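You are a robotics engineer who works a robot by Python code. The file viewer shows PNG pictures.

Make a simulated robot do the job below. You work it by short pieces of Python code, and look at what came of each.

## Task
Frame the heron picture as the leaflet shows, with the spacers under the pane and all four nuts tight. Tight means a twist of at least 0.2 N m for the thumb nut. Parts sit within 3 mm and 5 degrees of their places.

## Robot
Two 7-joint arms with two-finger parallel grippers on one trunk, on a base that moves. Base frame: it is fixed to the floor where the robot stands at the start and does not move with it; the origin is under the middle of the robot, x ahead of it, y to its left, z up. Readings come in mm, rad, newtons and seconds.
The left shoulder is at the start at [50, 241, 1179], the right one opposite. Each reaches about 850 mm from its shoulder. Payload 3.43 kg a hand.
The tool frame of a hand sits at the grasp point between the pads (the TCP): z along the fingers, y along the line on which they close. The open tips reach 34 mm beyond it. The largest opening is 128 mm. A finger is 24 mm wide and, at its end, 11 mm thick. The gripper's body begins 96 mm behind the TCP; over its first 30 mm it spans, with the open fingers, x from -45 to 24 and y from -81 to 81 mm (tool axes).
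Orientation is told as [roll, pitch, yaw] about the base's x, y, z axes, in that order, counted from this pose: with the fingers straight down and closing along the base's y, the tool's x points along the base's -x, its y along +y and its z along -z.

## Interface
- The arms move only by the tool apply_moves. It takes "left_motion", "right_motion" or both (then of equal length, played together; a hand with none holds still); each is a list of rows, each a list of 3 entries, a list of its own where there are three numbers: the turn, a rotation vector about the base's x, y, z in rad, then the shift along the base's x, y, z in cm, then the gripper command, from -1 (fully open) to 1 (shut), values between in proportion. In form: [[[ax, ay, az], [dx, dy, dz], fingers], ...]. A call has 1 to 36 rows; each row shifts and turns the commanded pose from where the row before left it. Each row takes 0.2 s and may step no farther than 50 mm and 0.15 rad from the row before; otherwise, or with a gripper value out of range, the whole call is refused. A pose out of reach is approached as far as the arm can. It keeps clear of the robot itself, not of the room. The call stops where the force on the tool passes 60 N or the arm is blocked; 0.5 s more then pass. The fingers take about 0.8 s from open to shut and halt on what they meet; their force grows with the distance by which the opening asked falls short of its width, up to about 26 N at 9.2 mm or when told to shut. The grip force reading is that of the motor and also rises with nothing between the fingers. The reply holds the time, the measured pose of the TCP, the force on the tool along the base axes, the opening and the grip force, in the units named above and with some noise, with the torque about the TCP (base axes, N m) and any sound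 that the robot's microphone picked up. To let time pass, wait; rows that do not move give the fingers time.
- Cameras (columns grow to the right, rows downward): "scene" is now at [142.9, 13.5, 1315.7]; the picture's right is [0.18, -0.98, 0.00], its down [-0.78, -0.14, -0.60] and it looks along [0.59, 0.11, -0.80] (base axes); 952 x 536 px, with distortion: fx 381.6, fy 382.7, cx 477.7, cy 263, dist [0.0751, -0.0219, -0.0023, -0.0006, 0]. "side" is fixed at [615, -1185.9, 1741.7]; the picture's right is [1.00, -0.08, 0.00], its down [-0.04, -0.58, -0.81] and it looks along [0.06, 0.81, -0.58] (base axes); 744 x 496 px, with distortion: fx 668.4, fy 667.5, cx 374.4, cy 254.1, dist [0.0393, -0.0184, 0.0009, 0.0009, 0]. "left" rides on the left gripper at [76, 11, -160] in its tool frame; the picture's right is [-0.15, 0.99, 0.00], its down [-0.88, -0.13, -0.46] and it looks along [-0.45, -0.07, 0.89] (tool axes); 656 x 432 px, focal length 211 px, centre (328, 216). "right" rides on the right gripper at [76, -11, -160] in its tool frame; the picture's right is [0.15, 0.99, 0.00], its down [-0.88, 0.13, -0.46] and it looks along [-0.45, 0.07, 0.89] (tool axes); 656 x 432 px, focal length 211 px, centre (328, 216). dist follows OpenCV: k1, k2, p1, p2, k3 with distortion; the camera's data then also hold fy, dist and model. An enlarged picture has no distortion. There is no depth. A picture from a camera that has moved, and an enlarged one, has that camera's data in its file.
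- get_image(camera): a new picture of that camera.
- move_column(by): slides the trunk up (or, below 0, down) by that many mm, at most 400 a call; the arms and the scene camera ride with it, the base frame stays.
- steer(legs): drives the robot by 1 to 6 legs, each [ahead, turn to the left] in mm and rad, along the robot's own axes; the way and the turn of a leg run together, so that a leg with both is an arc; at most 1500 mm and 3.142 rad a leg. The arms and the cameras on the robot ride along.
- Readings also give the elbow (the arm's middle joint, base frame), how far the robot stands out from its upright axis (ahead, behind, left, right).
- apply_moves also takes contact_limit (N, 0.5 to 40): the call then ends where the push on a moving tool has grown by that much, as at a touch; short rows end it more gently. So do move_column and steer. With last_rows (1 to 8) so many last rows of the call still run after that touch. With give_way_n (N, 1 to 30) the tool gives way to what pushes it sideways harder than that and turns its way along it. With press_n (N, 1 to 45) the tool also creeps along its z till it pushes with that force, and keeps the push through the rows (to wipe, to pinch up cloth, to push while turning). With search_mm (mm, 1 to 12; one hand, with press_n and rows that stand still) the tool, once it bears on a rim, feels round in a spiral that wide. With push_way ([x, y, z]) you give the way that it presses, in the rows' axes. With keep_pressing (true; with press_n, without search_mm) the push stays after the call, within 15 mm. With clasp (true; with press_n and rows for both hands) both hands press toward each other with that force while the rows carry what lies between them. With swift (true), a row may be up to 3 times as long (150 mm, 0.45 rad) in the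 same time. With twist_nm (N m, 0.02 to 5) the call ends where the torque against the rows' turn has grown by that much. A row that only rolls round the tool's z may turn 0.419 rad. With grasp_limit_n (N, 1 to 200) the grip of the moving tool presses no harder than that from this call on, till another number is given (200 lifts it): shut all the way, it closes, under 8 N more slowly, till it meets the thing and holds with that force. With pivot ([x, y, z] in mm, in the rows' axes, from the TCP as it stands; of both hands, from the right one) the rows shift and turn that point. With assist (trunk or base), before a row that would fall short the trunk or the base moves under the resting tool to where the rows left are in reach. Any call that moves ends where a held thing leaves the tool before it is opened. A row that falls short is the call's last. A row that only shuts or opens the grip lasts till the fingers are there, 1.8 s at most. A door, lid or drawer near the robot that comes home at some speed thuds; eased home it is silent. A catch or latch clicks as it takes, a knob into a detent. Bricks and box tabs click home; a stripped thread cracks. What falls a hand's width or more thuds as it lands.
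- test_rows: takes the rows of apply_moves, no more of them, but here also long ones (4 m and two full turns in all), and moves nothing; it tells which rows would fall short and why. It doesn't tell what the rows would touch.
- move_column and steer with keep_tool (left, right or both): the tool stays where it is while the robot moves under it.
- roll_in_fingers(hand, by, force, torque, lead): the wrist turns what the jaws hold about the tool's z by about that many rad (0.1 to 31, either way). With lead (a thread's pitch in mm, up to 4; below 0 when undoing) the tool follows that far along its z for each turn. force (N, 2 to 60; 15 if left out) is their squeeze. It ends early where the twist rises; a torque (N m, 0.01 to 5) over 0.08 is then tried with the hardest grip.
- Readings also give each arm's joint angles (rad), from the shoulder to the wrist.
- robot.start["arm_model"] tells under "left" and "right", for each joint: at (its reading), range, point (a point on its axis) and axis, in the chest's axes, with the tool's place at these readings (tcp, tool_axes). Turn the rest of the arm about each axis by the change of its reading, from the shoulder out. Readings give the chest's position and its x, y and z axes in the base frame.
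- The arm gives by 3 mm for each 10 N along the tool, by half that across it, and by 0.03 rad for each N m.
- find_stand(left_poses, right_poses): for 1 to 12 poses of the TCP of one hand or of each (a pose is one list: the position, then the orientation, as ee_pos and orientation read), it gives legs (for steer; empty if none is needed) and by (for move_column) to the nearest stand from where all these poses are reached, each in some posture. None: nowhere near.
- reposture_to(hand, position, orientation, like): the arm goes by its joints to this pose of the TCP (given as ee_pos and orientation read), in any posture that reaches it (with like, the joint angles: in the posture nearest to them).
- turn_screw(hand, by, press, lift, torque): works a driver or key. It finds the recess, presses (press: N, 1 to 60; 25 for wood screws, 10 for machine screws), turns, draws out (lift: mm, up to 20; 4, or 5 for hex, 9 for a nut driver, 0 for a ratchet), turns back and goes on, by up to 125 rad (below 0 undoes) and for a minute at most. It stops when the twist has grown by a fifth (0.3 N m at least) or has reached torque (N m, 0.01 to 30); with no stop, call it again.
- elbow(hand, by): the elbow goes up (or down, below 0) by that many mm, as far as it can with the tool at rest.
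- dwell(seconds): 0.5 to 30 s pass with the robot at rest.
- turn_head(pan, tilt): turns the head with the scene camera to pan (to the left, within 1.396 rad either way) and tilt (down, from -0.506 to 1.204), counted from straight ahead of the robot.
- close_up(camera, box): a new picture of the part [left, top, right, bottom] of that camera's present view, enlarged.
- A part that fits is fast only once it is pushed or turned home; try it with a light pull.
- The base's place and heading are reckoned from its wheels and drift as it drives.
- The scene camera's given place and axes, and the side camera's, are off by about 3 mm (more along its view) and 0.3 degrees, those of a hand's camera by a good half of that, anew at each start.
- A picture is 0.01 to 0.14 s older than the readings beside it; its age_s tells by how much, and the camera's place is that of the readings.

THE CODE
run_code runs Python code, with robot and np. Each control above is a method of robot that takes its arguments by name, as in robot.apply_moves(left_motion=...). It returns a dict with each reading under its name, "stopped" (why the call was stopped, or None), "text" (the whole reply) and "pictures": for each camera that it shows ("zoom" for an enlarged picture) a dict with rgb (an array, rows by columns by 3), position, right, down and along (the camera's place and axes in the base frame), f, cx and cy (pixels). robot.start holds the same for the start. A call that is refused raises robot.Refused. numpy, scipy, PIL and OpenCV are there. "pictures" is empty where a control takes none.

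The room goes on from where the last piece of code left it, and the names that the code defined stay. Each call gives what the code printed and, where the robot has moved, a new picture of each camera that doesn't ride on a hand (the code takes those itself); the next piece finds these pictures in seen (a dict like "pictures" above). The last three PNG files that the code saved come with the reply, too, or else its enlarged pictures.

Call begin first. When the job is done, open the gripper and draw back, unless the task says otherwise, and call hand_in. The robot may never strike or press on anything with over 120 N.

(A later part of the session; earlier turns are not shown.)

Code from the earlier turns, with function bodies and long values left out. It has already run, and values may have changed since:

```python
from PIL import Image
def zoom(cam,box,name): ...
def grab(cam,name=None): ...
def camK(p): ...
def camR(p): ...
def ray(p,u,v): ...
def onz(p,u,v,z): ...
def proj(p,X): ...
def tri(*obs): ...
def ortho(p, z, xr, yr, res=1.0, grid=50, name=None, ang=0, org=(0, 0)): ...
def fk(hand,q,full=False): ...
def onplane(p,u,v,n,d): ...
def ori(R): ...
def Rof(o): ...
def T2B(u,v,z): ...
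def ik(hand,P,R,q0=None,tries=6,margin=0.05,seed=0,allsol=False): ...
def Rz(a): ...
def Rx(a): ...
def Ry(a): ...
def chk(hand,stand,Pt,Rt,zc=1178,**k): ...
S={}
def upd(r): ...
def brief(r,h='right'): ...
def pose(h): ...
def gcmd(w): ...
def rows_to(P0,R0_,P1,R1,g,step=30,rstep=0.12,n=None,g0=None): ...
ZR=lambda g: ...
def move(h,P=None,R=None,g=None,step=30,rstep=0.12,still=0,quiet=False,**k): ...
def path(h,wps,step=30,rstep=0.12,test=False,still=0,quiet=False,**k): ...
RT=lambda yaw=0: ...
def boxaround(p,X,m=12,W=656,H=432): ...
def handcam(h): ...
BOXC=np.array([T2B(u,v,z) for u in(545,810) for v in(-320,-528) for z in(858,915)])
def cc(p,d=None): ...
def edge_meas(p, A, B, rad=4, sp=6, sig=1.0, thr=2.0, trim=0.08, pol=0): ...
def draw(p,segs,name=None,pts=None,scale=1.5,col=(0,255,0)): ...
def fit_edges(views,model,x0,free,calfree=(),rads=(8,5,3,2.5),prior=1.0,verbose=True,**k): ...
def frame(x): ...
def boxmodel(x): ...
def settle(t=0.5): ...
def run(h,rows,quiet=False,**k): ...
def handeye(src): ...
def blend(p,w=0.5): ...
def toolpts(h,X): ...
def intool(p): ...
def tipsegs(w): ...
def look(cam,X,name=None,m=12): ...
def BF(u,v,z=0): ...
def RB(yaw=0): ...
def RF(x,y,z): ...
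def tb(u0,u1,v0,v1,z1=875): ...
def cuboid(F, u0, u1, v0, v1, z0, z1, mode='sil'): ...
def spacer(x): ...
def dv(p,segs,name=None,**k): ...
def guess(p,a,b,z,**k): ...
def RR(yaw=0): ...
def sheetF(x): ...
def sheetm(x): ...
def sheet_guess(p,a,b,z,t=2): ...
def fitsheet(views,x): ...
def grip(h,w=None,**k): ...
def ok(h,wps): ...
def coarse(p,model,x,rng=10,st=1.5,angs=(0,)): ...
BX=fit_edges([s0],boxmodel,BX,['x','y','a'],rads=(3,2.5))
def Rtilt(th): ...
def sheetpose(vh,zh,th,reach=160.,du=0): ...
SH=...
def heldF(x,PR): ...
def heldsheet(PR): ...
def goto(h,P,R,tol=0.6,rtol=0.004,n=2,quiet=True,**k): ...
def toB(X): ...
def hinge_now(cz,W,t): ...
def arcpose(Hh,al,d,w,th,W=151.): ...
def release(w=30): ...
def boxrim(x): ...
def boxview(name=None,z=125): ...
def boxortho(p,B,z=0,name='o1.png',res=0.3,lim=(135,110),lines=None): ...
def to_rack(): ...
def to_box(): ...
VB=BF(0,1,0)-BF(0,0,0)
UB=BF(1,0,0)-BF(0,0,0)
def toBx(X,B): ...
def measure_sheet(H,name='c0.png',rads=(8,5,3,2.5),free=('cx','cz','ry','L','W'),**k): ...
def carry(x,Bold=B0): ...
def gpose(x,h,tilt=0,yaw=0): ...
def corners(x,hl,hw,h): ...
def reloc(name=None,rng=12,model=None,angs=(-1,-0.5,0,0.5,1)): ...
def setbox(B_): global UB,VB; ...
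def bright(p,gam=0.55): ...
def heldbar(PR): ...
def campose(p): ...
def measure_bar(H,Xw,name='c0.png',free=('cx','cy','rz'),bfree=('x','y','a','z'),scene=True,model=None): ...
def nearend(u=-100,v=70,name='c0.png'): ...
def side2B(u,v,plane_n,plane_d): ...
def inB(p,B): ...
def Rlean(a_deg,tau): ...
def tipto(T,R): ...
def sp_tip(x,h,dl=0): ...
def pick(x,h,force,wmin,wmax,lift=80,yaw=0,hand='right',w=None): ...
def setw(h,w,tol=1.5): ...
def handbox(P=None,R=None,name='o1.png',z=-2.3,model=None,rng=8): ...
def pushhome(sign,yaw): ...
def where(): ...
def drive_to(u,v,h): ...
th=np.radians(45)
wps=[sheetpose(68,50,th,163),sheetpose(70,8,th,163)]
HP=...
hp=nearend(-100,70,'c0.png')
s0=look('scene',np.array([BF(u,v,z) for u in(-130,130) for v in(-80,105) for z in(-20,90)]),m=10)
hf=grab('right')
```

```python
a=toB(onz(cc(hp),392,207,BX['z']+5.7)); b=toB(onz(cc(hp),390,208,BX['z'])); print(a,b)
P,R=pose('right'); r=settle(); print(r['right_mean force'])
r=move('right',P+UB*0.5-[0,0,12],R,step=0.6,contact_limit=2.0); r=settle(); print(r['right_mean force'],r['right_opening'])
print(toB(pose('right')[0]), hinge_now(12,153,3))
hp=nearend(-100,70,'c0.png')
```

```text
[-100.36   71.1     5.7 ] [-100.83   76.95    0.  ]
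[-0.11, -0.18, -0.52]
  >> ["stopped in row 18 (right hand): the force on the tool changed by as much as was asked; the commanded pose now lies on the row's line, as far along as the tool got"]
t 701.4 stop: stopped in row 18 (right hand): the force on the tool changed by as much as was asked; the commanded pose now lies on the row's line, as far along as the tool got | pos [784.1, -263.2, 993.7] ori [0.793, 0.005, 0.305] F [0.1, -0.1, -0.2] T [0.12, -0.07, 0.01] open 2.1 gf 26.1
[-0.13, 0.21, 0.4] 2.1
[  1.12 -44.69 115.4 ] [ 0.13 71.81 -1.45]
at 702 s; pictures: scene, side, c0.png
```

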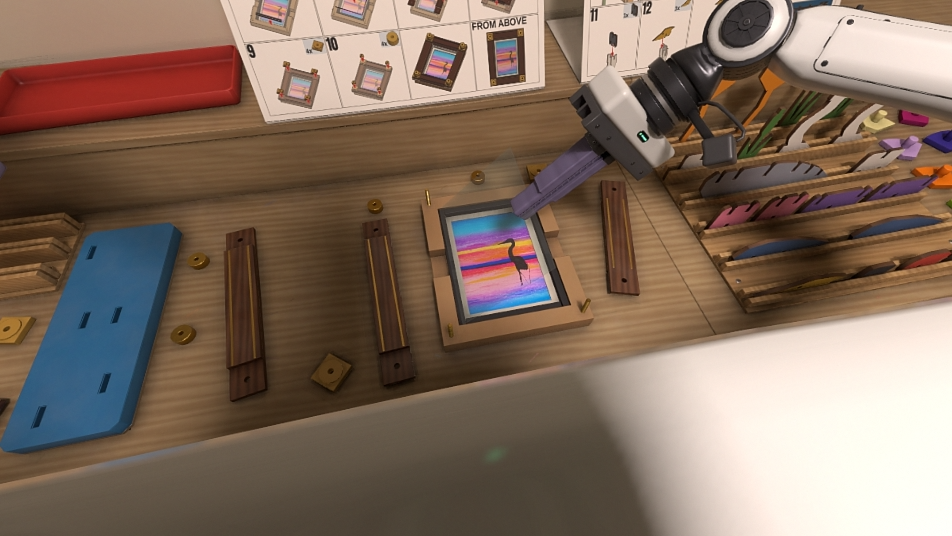

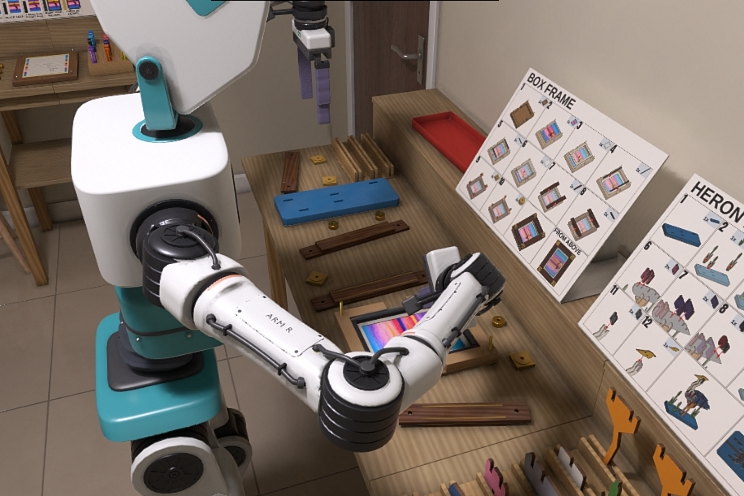

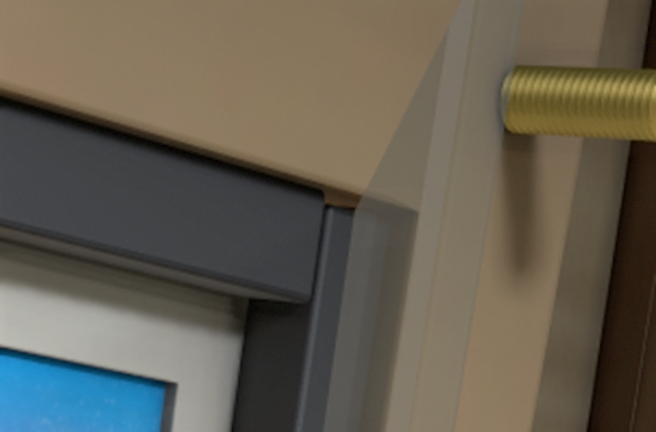

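```python
def FT(h='right',t=1.0):
    r=settle(t); A=Rz(np.radians(BX['a']))
    return np.array(r[h+'_mean force'])@A, np.array(r[h+'_wrist_torque'])@A
print([k for k in S.keys()])
for i in range(3): print(*FT())
s0=look('scene',np.array([BF(100+a,70+b,0) for a in(-25,25) for b in(-25,25)]),m=2)
Image.fromarray(s0['rgb']).save('c1.png')
s1=look('scene',np.array([BF(-100+a,70+b,0) for a in(-25,25) for b in(-25,25)]),m=2)
Image.fromarray(s1['rgb']).save('c2.png')
h2=nearend(100,70,'c0.png')
```

```text
['stopped', 'time', 'left_ee_pos', 'left_orientation', 'left_force', 'left_wrist_torque', 'left_opening', 'left_gripper_force', 'left_joint angles', 'left_elbow', 'right_ee_pos', 'right_orientation', 'right_force', 'right_wrist_torque', 'right_opening', 'right_gripper_force', 'right_joint angles', 'right_elbow', 'trunk travel left (down, up)', 'robot x, y, heading', 'stands out', 'chest position', 'chest axes', 'head pan, tilt', 'left_mean force', 'right_mean force', "right joints allow a turn about the tool's z of", '1.61 times; it has an f, cx and cy of its own', '1.51 times; it has an f, cx and cy of its own', '1.76 times; it has an f, cx and cy of its own', '1.64 times; it has an f, cx and cy of its own', '1.71 times; it has an f, cx and cy of its own', '1.66 times; it has an f, cx and cy of its own', '1.58 times; it has an f, cx and cy of its own', '1.59 times; it has an f, cx and cy of its own', '1.89 times; it has an f, cx and cy of its own', '1.74 times; it has an f, cx and cy of its own', '1.60 times; it has an f, cx and cy of its own', '1.53 times; it has an f, cx and cy of its own', '1.57 times; it has an f, cx and cy of its own', '1.08 times; it has an f, cx and cy of its own', '5.14 times; it has an f, cx and cy of its own', '3.34 times; it has an f, cx and cy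 of its own', 'stopped in row 15 (right hand)', "left joints allow a turn about the tool's z of", '1.90 times; it has an f, cx and cy of its own', '3.11 times; it has an f, cx and cy of its own', '2.20 times; it has an f, cx and cy of its own', '2.38 times; it has an f, cx and cy of its own', '2.59 times; it has an f, cx and cy of its own', '9.81 times; it has an f, cx and cy of its own', 'right hand out of reach, approached as far as the arm can', '2.19 times; it has an f, cx and cy of its own', '2.18 times; it has an f, cx and cy of its own', '1.82 times; it has an f, cx and cy of its own', '1.73 times; it has an f, cx and cy of its own', '2.07 times; it has an f, cx and cy of its own', '1.86 times; it has an f, cx and cy of its own', '3.48 times; it has an f, cx and cy of its own', '2.32 times; it has an f, cx and cy of its own', '1.44 times; it has an f, cx and cy of its own', '2.10 times; it has an f, cx and cy of its own', '4.80 times; it has an f, cx and cy of its own', '2.29 times; it has an f, cx and cy of its own', '4.85 times; it has an f, cx and cy of its own', 'stopped in row 9 (right hand)', '2.39 times; it has an f, cx and cy of its own', '2.03 times; it has an f, cx and cy of its own', 'stopped in row 8 (right hand)', '2.40 times; it has an f, cx and cy of its own', '3.62 times; it has an f, cx and cy of its own', 'stopped in row 3 (right hand)', '2.48 times; it has an f, cx and cy of its own', '1.94 times; it has an f, cx and cy of its own', '2.47 times; it has an f, cx and cy of its own', '3.17 times; it has an f, cx and cy of its own', '1.63 times; it has an f, cx and cy of its own', '1.79 times; it has an f, cx and cy of its own', '3.50 times; it has an f, cx and cy of its own', '2.22 times; it has an f, cx and cy of its own', '2.28 times; it has an f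, cx and cy of its own', '6.97 times; it has an f, cx and cy of its own', 'stopped in row 10 (right hand)', '2.36 times; it has an f, cx and cy of its own', '6.86 times; it has an f, cx and cy of its own', 'stopped in row 2 (right hand)', '2.49 times; it has an f, cx and cy of its own', '2.50 times; it has an f, cx and cy of its own', '2.12 times; it has an f, cx and cy of its own', 'stopped in row 7 (right hand)', '2.44 times; it has an f, cx and cy of its own', 'stopped in row 28 (right hand)', '1.84 times; it has an f, cx and cy of its own', '3.16 times; it has an f, cx and cy of its own', '3.60 times; it has an f, cx and cy of its own', '1.55 times; it has an f, cx and cy of its own', '1.48 times; it has an f, cx and cy of its own', '7.58 times; it has an f, cx and cy of its own', '7.85 times; it has an f, cx and cy of its own', '5.44 times; it has an f, cx and cy of its own', '1.78 times; it has an f, cx and cy of its own', '3.41 times; it has an f, cx and cy of its own', '3.05 times; it has an f, cx and cy of its own', 'stopped in row 18 (right hand)', '6.75 times; it has an f, cx and cy of its own', 'stopped in row 6 (right hand)', '6.66 times; it has an f, cx and cy of its own', '2.14 times; it has an f, cx and cy of its own', '6.10 times; it has an f, cx and cy of its own', 'stopped in row 11 (right hand)', '1.91 times; it has an f, cx and cy of its own', '3.27 times; it has an f, cx and cy of its own', '8.00 times; it has an f, cx and cy of its own', '5.11 times; it has an f, cx and cy of its own', '7.45 times; it has an f, cx and cy of its own', '1.85 times; it has an f, cx and cy of its own', '9.39 times; it has an f, cx and cy of its own', '4.74 times; it has an f, cx and cy of its own', '1.83 times; it has an f, cx and cy of its own', '6.16 times; it has an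 f, cx and cy of its own', '3.33 times; it has an f, cx and cy of its own', 'stopped in row 19 (right hand)', '3.09 times; it has an f, cx and cy of its own', '7.93 times; it has an f, cx and cy of its own', '8.15 times; it has an f, cx and cy of its own', '6.54 times; it has an f, cx and cy of its own', '11.54 times; it has an f, cx and cy of its own', '11.36 times; it has an f, cx and cy of its own', 'stopped in row 12 (right hand)', '7.71 times; it has an f, cx and cy of its own', '8.47 times; it has an f, cx and cy of its own', 'stopped in row 13 (right hand)', '4.00 times; it has an f, cx and cy of its own', '2.62 times; it has an f, cx and cy of its own', '2.23 times; it has an f, cx and cy of its own', '10.16 times; it has an f, cx and cy of its own', '6.33 times; it has an f, cx and cy of its own', '3.72 times; it has an f, cx and cy of its own', '3.88 times; it has an f, cx and cy of its own', '2.34 times; it has an f, cx and cy of its own', '2.21 times; it has an f, cx and cy of its own', '7.08 times; it has an f, cx and cy of its own', '13.09 times; it has an f, cx and cy of its own']
[-0.05  0.08  0.22] [ 0.07 -0.12  0.  ]
[0.12 0.17 0.36] [ 0.04 -0.13  0.  ]
[ 0.   -0.06  0.31] [ 0.08 -0.14  0.  ]
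at 705 s; pictures: scene, side, c1.png, c2.png, c0.png
```

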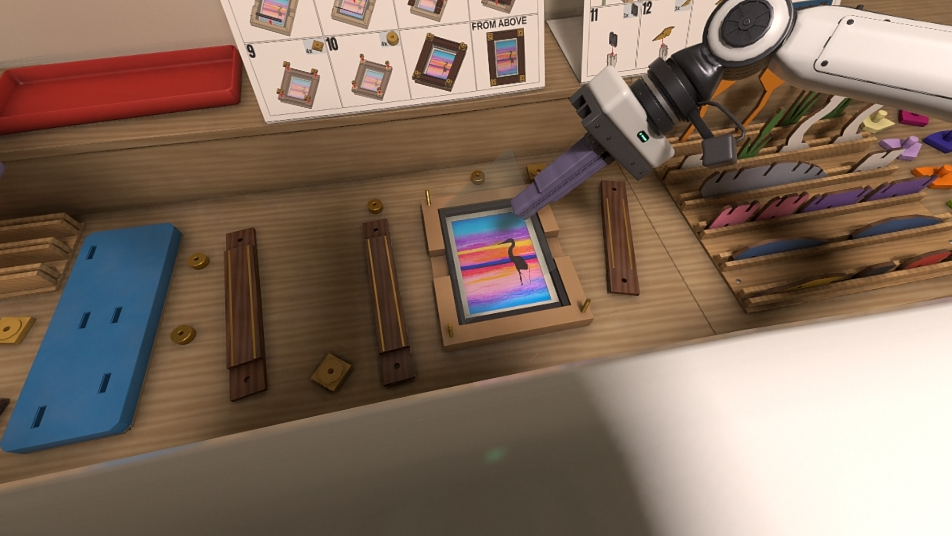

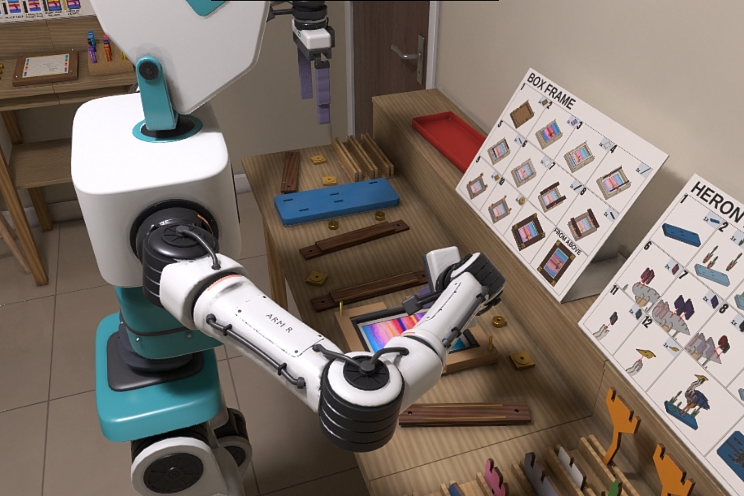

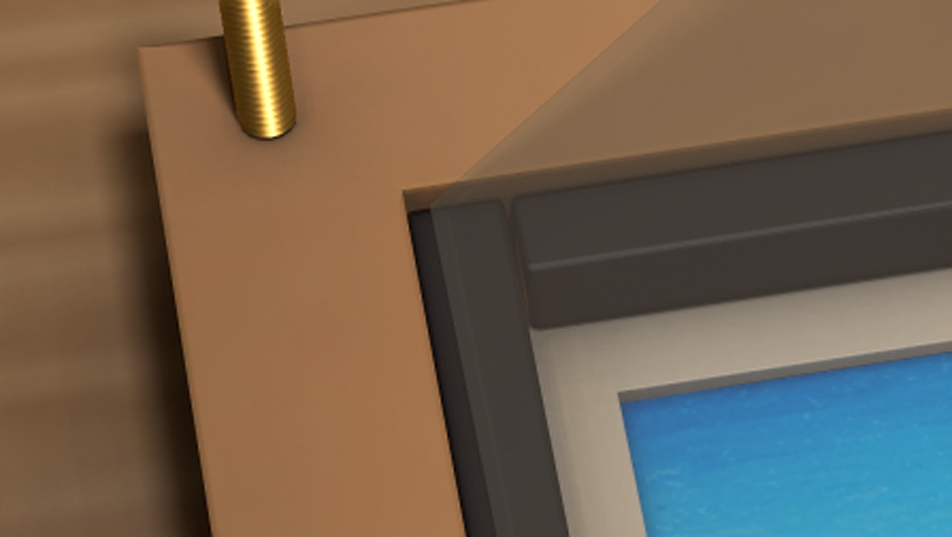

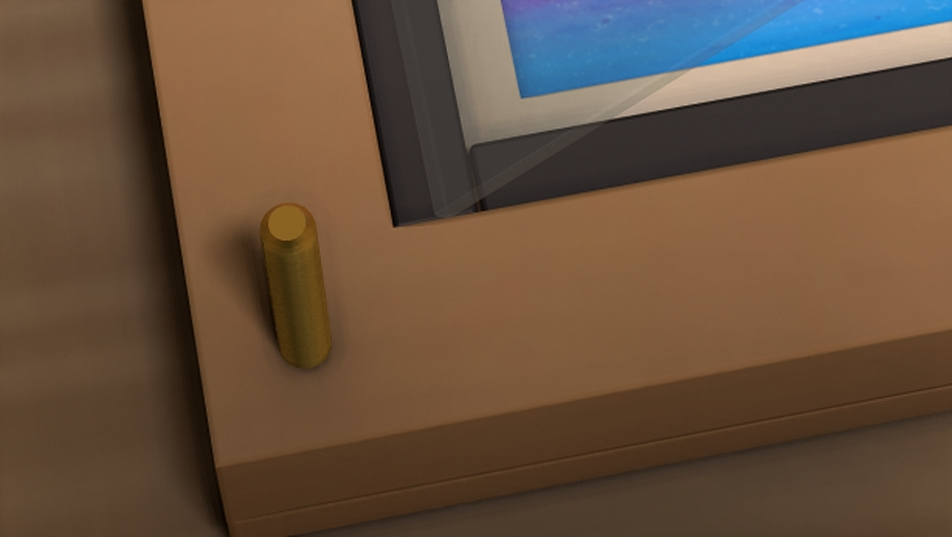

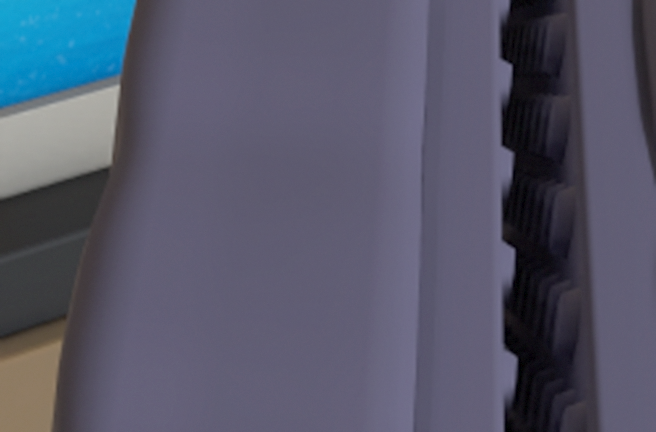

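```python
P,R=pose('right')
move('right',P+[0,0,0.6],R,step=0.5,quiet=True); print(*FT())
P,R=pose('right')
r=move('right',P+VB*8,R,step=0.4,contact_limit=1.5); print(*FT())
print(toB(pose('right')[0]), hinge_now(12,153,3))
s0=look('scene',np.array([BF(100+a,70+b,0) for a in(-25,25) for b in(-25,25)]),m=2)
Image.fromarray(s0['rgb']).save('c1.png')
s1=look('scene',np.array([BF(-100+a,70+b,0) for a in(-25,25) for b in(-25,25)]),m=2)
Image.fromarray(s1['rgb']).save('c2.png')
hp=nearend(-100,70,'c0.png')
```

```text
[-0.33 -0.12  0.21] [ 0.03 -0.07 -0.02]
  >> ["stopped in row 9 (right hand): the force on the tool changed by as much as was asked; the commanded pose now lies on the row's line, as far along as the tool got"]
t 709.0 stop: stopped in row 9 (right hand): the force on the tool changed by as much as was asked; the commanded pose now lies on the row's line, as far along as the tool got | pos [782.3, -260.5, 993.8] ori [0.791, 0.006, 0.303] F [0.1, -0.2, 0.0] T [0.06, -0.06, 0.01] open 2.1 gf 26.0
[-0.12 -0.29 -0.09] [-0.   -0.08  0.  ]
[  0.18 -41.67 115.3 ] [-0.71 74.59 -1.78]
at 710 s; pictures: scene, side, c1.png, c2.png, c0.png
```

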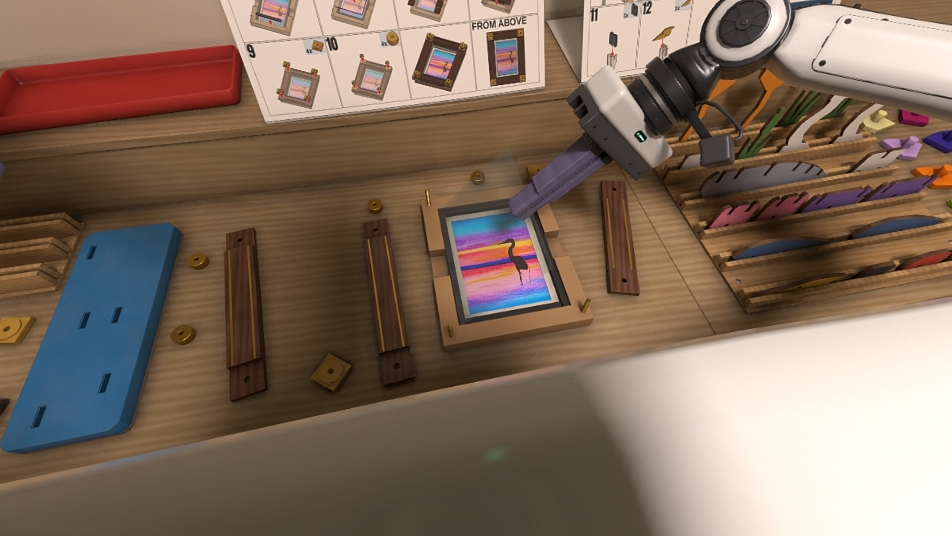

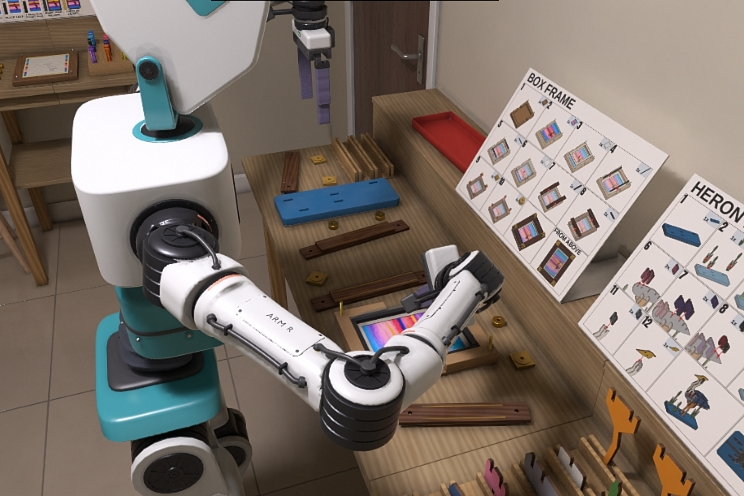

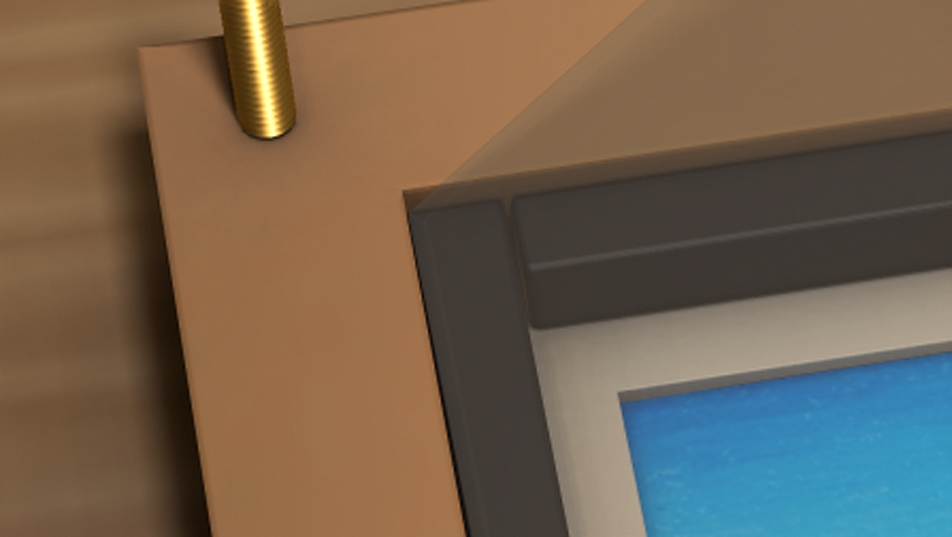

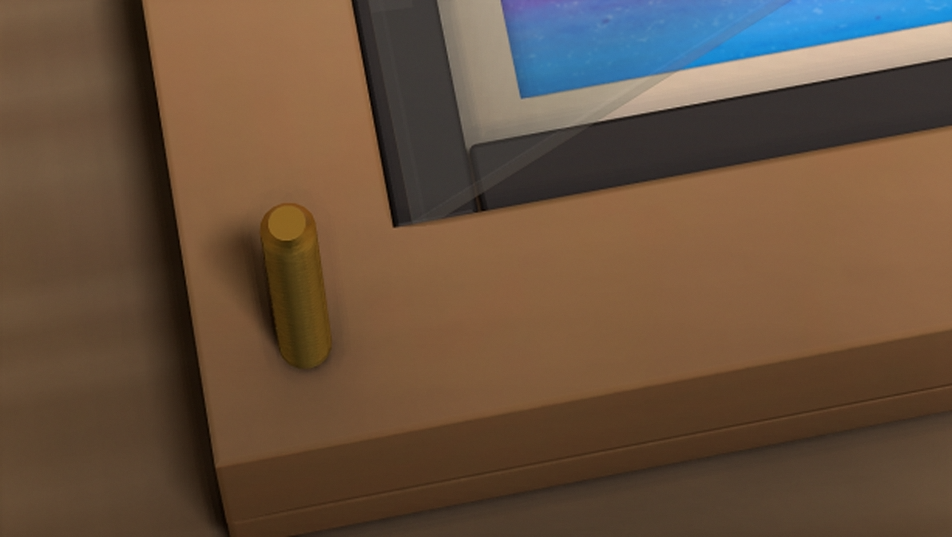

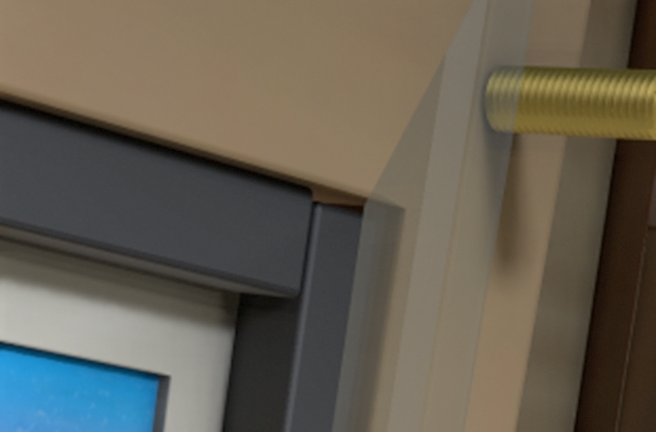

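```python
P,R=pose('right')
move('right',P+[0,0,-0.7]+UB*0.3,R,step=0.4,quiet=True); print(*FT(t=0.5))
Hh=hinge_now(12,153,3); Hh[0]=toB(pose('right')[0])[0]; print(Hh)
W=153.
wps=[arcpose(Hh,np.radians(a),d,30,th,W) for a,d in zip(np.linspace(39,16,9),np.linspace(21.5,20,9))]
for w in (wps[0],wps[-1]): print(toB(w[0]), toB(w[0]+w[1]@[0,-26,34]))
if ok('right',wps):
    r=release(30); print(r['right_opening'],r['right_mean force'])
    r=path('right',wps,step=4); print(*FT(t=0.5))
s0=look('scene',np.array([BF(u,v,z) for u in(-130,130) for v in(-105,105) for z in(-20,50)]),m=10)
Image.fromarray(s0['rgb']).save('c1.png')
hf=look('right',np.array([BF(u,v,z) for u in(-110,0) for v in(-85,85) for z in(0,30)]),m=4); Image.fromarray(bright(hf,0.7)['rgb']).save('c2.png')
hp=nearend(-100,70,'c0.png')
```

```text
[-0.64 -1.09  0.85] [ 0.07 -0.12  0.  ]
[ 0.26 73.75 -2.85]
[  0.26 -43.38 112.88] [  0.26 -37.72  70.45]
[  0.26 -72.61  59.83] [  0.26 -66.95  17.4 ]
29.8 [-0.16, -0.58, -0.53]
t 717.7 stop: None | pos [791.7, -288.8, 938.4] ori [0.781, -0.001, 0.302] F [-0.4, -0.3, 0.0] T [-0.05, 0.02, 0.01] open 29.7 gf 0.1
[ 0.38 -1.05 -0.35] [ 0.   -0.02 -0.04]
at 718 s; pictures: scene, side, c1.png, c2.png, c0.png
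```

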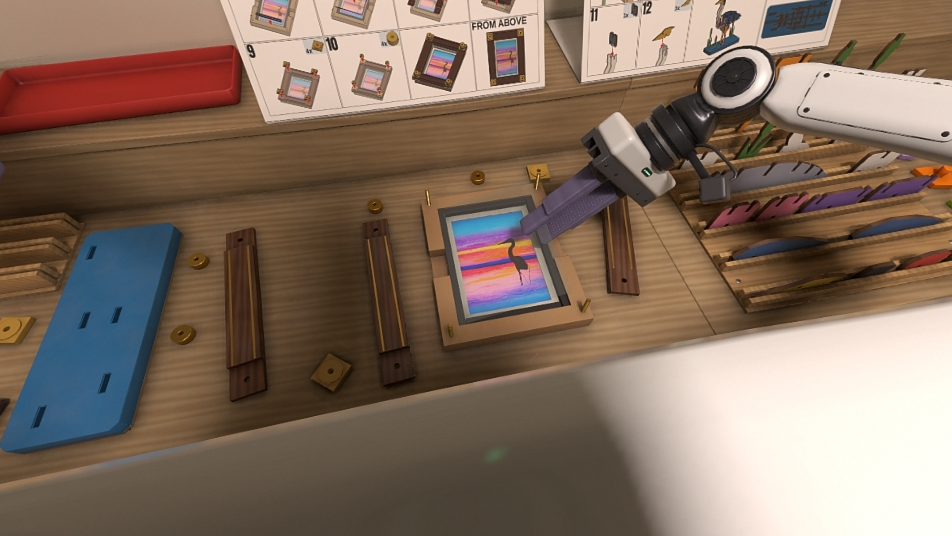

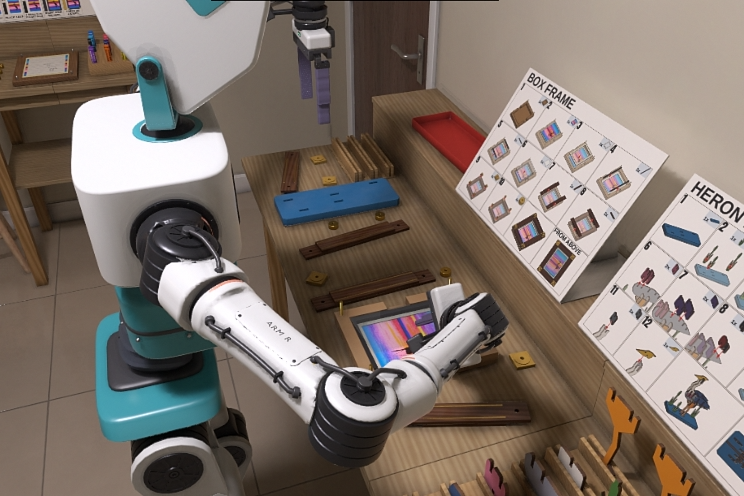

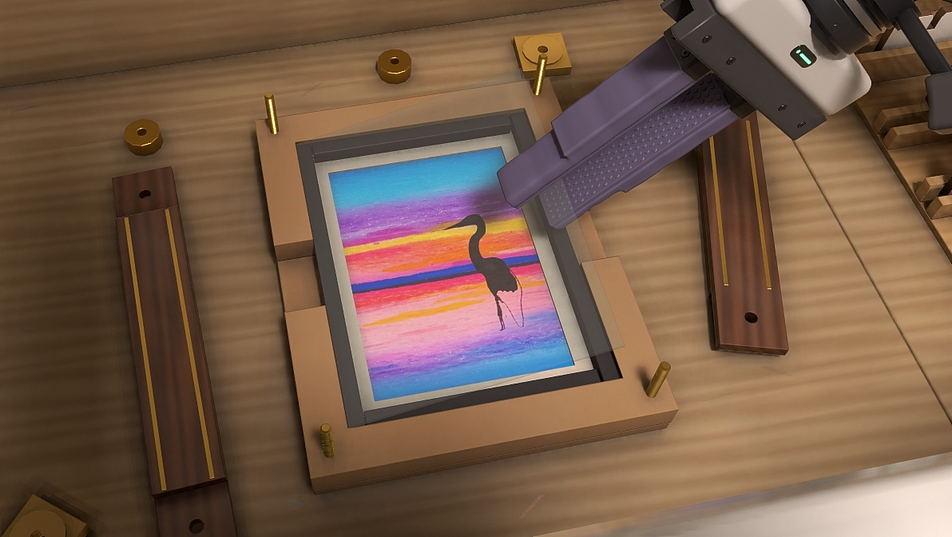

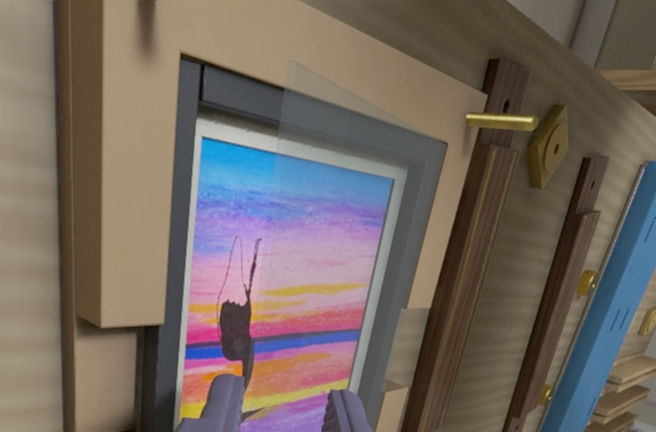

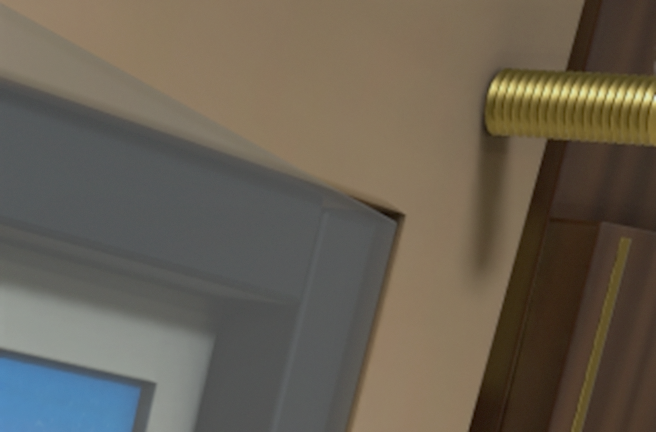

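```python
Hh[1]=75.5
def ap(d,zc): return arcpose(Hh,np.arcsin((zc-Hh[2])/W),d,30,th,W)
wps=[ap(17,29),ap(14,20),ap(11,16.5)]
wps2=[ap(8,13.3),ap(5,9.2),ap(2,5.2),ap(-1,3.0),ap(-5,3.0)]
for w in wps+wps2: print(toB(w[0]), toB(w[0]+w[1]@[0,-26,34]))
if ok('right',wps+wps2):
    r=path('right',wps,step=1.5,contact_limit=2.5); print(*FT(t=0.5))
hf=look('right',np.array([BF(u,v,z) for u in(-110,0) for v in(-85,85) for z in(0,30)]),m=4); Image.fromarray(bright(hf,0.7)['rgb']).save('c2.png')
hp=nearend(-100,70,'c0.png')
s0=look('scene',np.array([BF(u,v,z) for u in(-130,130) for v in(-105,105) for z in(-20,50)]),m=10)
Image.fromarray(s0['rgb']).save('c1.png')
```

```text
[  0.26 -75.56  51.63] [  0.26 -69.91   9.2 ]
[  0.26 -79.32  44.75] [  0.26 -73.66   2.32]
[  0.26 -81.93  43.37] [  0.26 -76.27   0.94]
[  0.26 -84.42  42.29] [  0.26 -78.77  -0.14]
[  0.26 -86.92  40.31] [  0.26 -81.27  -2.11]
[  0.26 -89.31  38.43] [  0.26 -83.65  -3.99]
[  0.26 -91.53  38.36] [  0.26 -85.87  -4.07]
[  0.26 -94.36  41.18] [  0.26 -88.7   -1.24]
t 721.5 stop: None | pos [793.5, -299.2, 922.7] ori [0.781, -0.001, 0.302] F [0.3, 0.4, -1.0] T [0.0, 0.0, -0.01] open 30.0 gf 0.0
[ 0.08 -0.02 -0.35] [-0.01  0.01 -0.02]
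at 722 s; pictures: scene, side, c2.png, c0.png, c1.png
```

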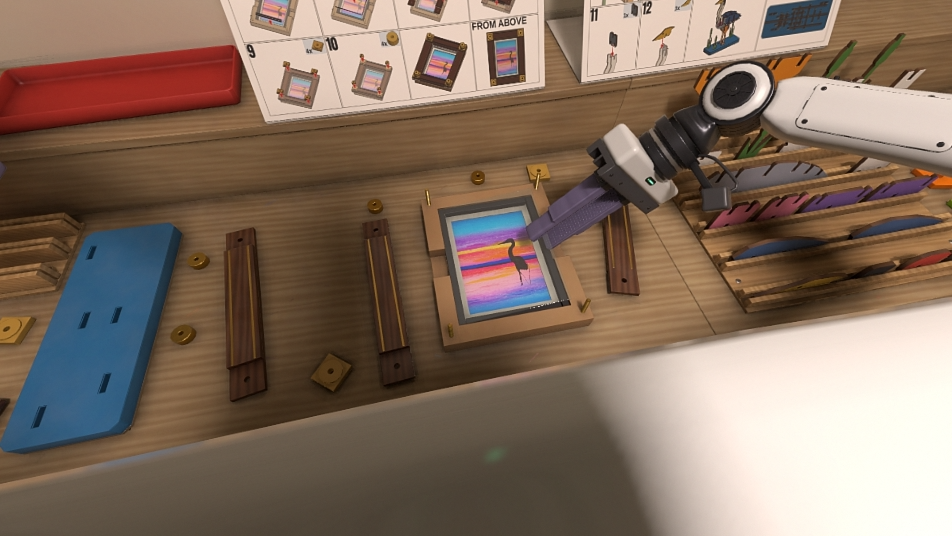

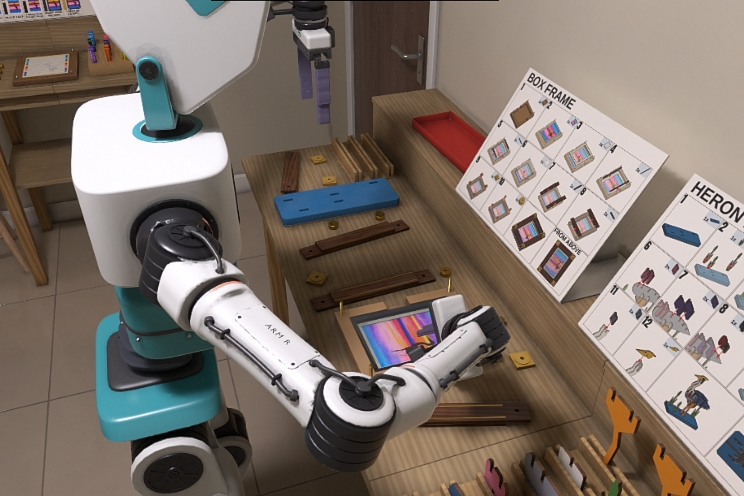

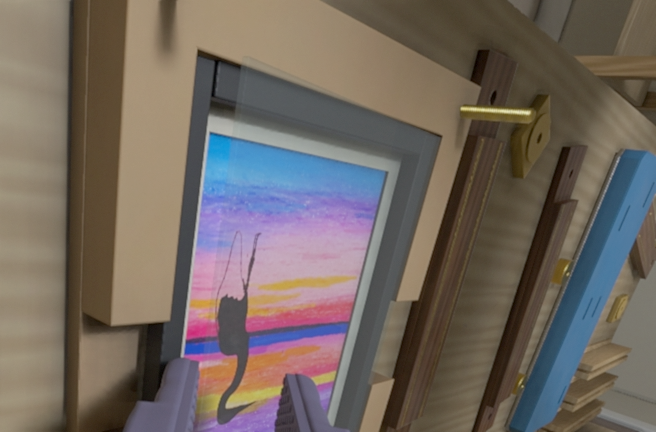

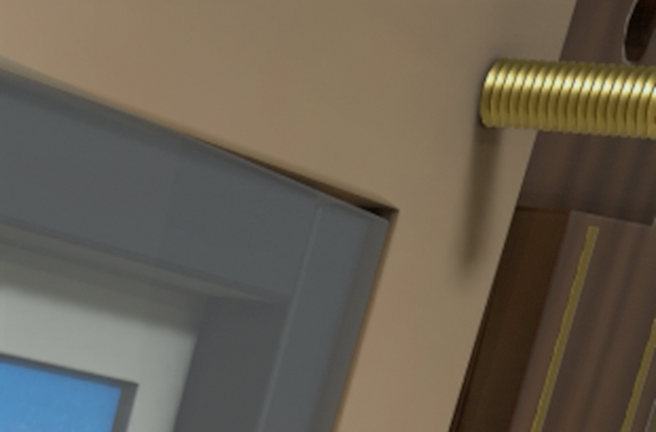

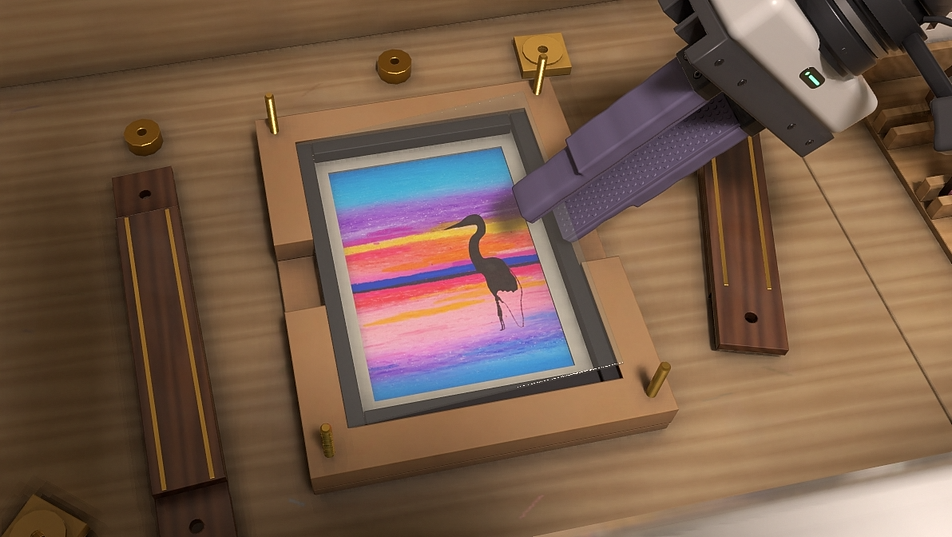

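```python
h3=bright(look('right',np.array([BF(-100+a,-72+b,10) for a in(-14,14) for b in(-18,18)]),m=2),0.7); Image.fromarray(h3['rgb']).save('c0.png')
s2=look('scene',np.array([BF(-100+a,-72+b,10) for a in(-25,25) for b in(-25,25)]),m=2); Image.fromarray(s2['rgb']).save('c1.png')
s3=look('scene',np.array([BF(100+a,-72+b,10) for a in(-25,25) for b in(-25,25)]),m=2); Image.fromarray(s3['rgb']).save('c2.png')
```

```text
at 722 s; pictures: c0.png, c1.png, c2.png
```

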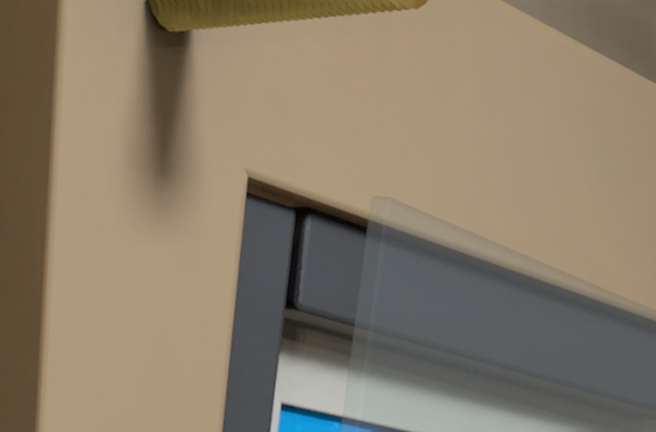

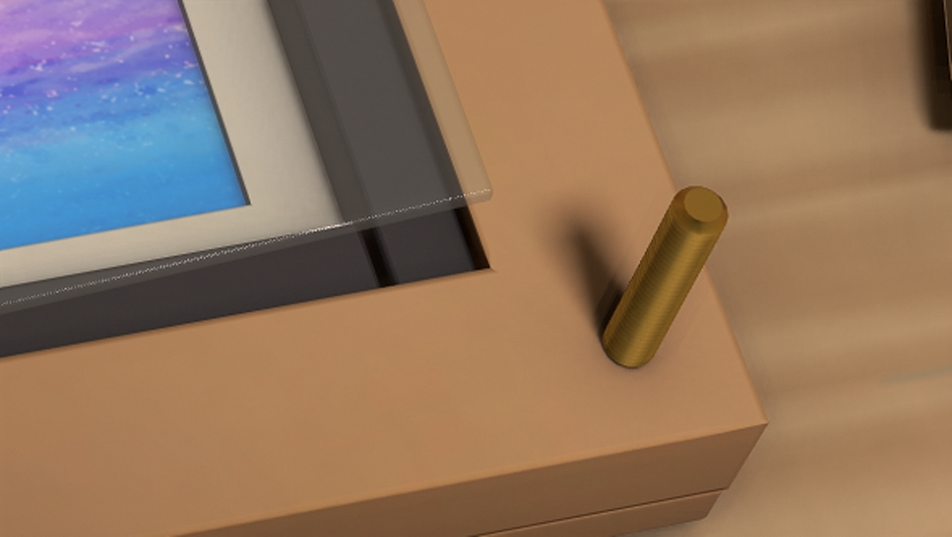

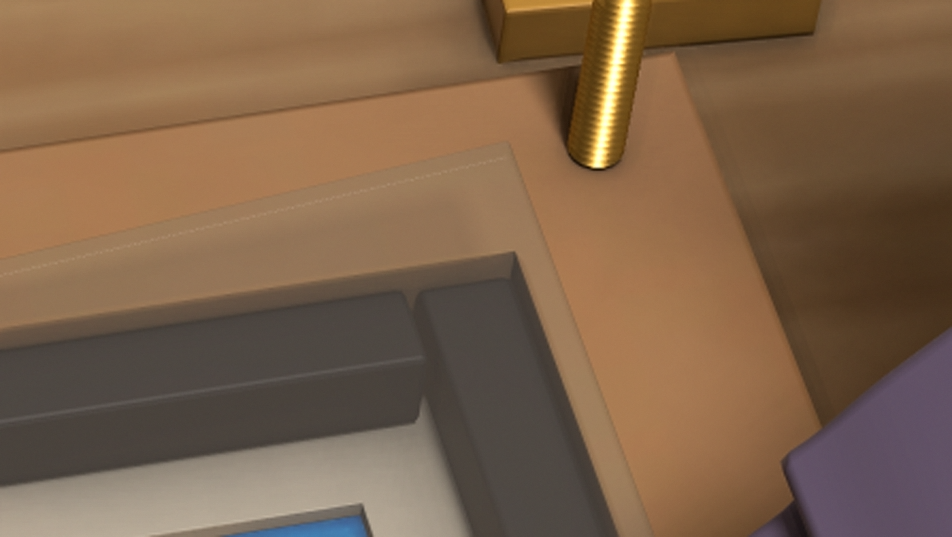

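```python
Xc,e=tri((cc(h3),246,172),(cc(s2),493,269)); Xp,e2=tri((cc(h3),372,196),(cc(s2),490,199)); Xt,e3=tri((cc(h3),390,198),(cc(s2),492,188))
print(toB(Xc),e,toB(Xp),e2,toB(Xt),e3, toB(Xp)-toB(Xc))
zt=toB(Xt)[2]-toB(Xc)[2]
print(toB(onz(cc(s3),510,141,BX['z']+zt))-toB(onz(cc(s3),515,252,BX['z'])))
```

```text
[-103.51  -77.78    1.08] [0.3, 0.3] [-102.23  -74.58   16.68] [0.4, 0.4] [-102.1   -74.37   19.04] [0.4, 0.4] [ 1.27  3.2  15.61]
[-1.16  2.99 17.96]
at 722 s; pictures: none, as the robot has not moved
```

```python
r=path('right',wps2,step=0.7,contact_limit=2.5); print(*FT(t=0.5))
if not r['stopped']:
    P,R=pose('right'); r=move('right',P-VB*8+[0,0,6],R,step=1.5,contact_limit=3)
    P,R=pose('right'); r=move('right',P-VB*15+[0,0,70],R,step=10)
s2=look('scene',np.array([BF(-100+a,-72+b,0) for a in(-25,25) for b in(-25,25)]),m=2); Image.fromarray(s2['rgb']).save('c1.png')
s3=look('scene',np.array([BF(100+a,-72+b,0) for a in(-25,25) for b in(-25,25)]),m=2); Image.fromarray(s3['rgb']).save('c2.png')
h3=bright(look('right',np.array([BF(-100+a,-72+b,0) for a in(-14,14) for b in(-18,18)]),m=2),0.7); Image.fromarray(h3['rgb']).save('c0.png')
```

```text
t 727.5 stop: None | pos [797.9, -312.6, 920.9] ori [0.788, 0.002, 0.304] F [-0.7, -0.1, -0.2] T [0.0, 0.0, 0.0] open 29.9 gf 0.0
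[-0.45 -0.2  -0.04] [ 0.03 -0.01  0.05]
t 729.6 stop: None | pos [800.3, -317.6, 924.9] ori [0.788, 0.002, 0.304] F [0.5, 0.5, -0.1] T [0.05, -0.01, 0.01] open 29.9 gf 0.0
t 731.5 stop: None | pos [805.4, -332.7, 996.1] ori [0.788, 0.002, 0.302] F [-0.1, 0.8, -0.4] T [0.02, -0.01, -0.02] open 29.9 gf 0.0
at 731 s; pictures: scene, side, c1.png, c2.png, c0.png
```

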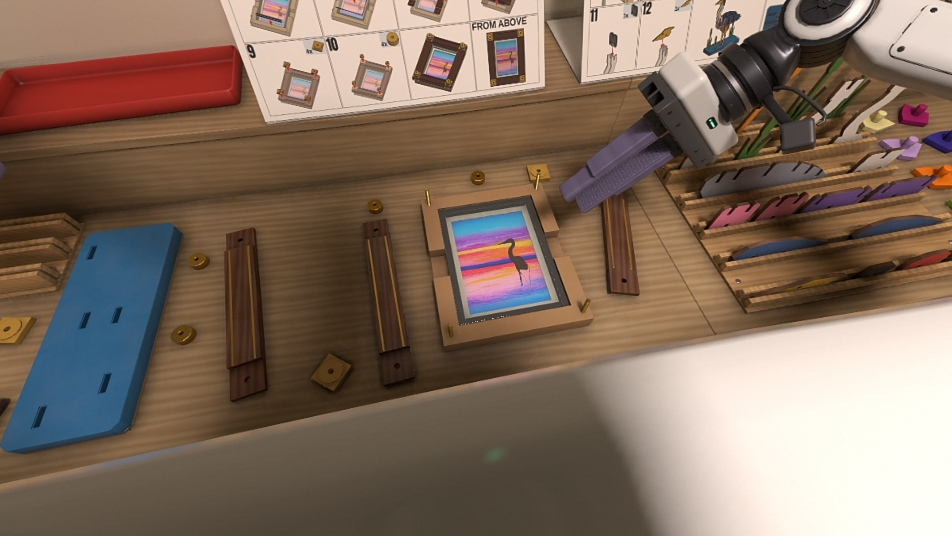

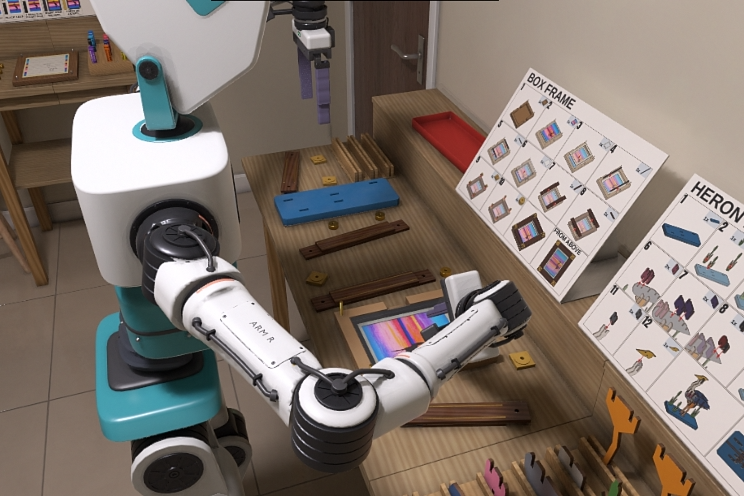

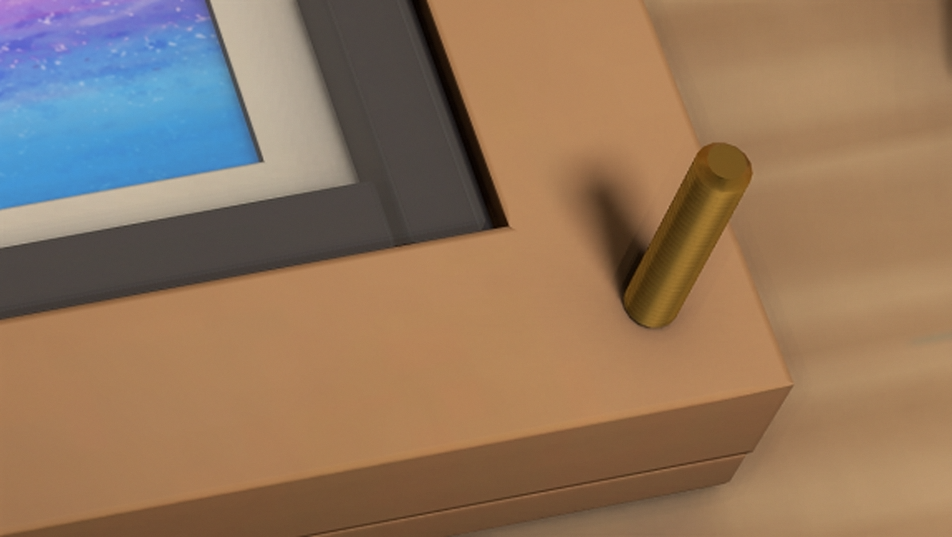

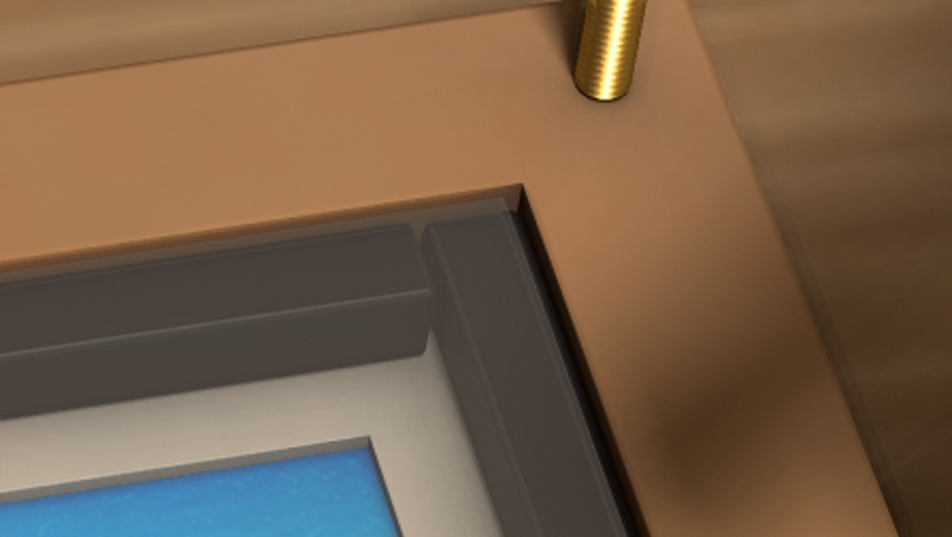

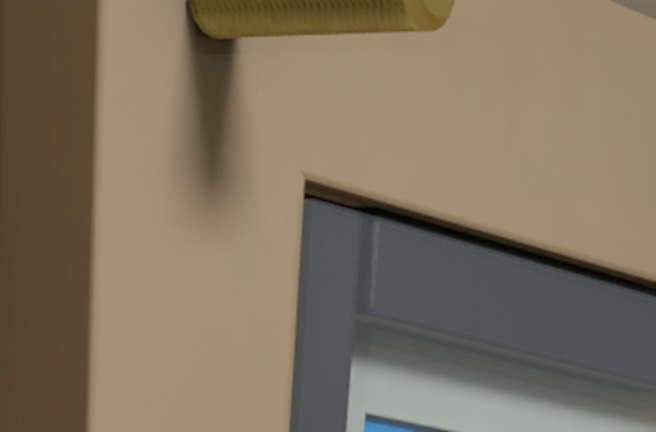

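```python
wps=[(BF(20,-70,150),Rtilt(np.radians(65))),(BF(55,0,135),RB(0))]
if ok('right',wps):
    path('right',wps,step=20,rstep=0.1,quiet=True)
    Bh,hb=handbox(rng=0,z=-0.5)
    Image.fromarray(hb['rgb']).save('c0.png')
    print(BX); print(S['right_joint angles'],S['chest position'])
    sl=look('scene',np.array([BF(u,v,-28) for u in(-160,130) for v in(140,220)]),m=10); Image.fromarray(sl['rgb']).save('c1.png')
```

```text
{'x': np.float64(769.11), 'y': np.float64(-220.97), 'a': np.float64(17.19), 'z': np.float64(877.2)} n 297 med [0.19] {}
{'x': np.float64(769.7585527517144), 'y': np.float64(-220.75669310793805), 'z': 878.4, 'a': np.float64(17.27196560159315), 'iu': 102.5, 'iv': 77.5, 'ou': 126.5, 'ov': 101.4, 'n': 23.9, 'd': 17.2, 't1': 79.2, 't0': 59.7, 'tw': 17.5}
[1.712, 0.464, -1.676, 1.546, 1.702, -1.531, 1.068] [318.6, -246.9, 1219.5]
at 735 s; pictures: scene, side, o1.png, c0.png, c1.png
```

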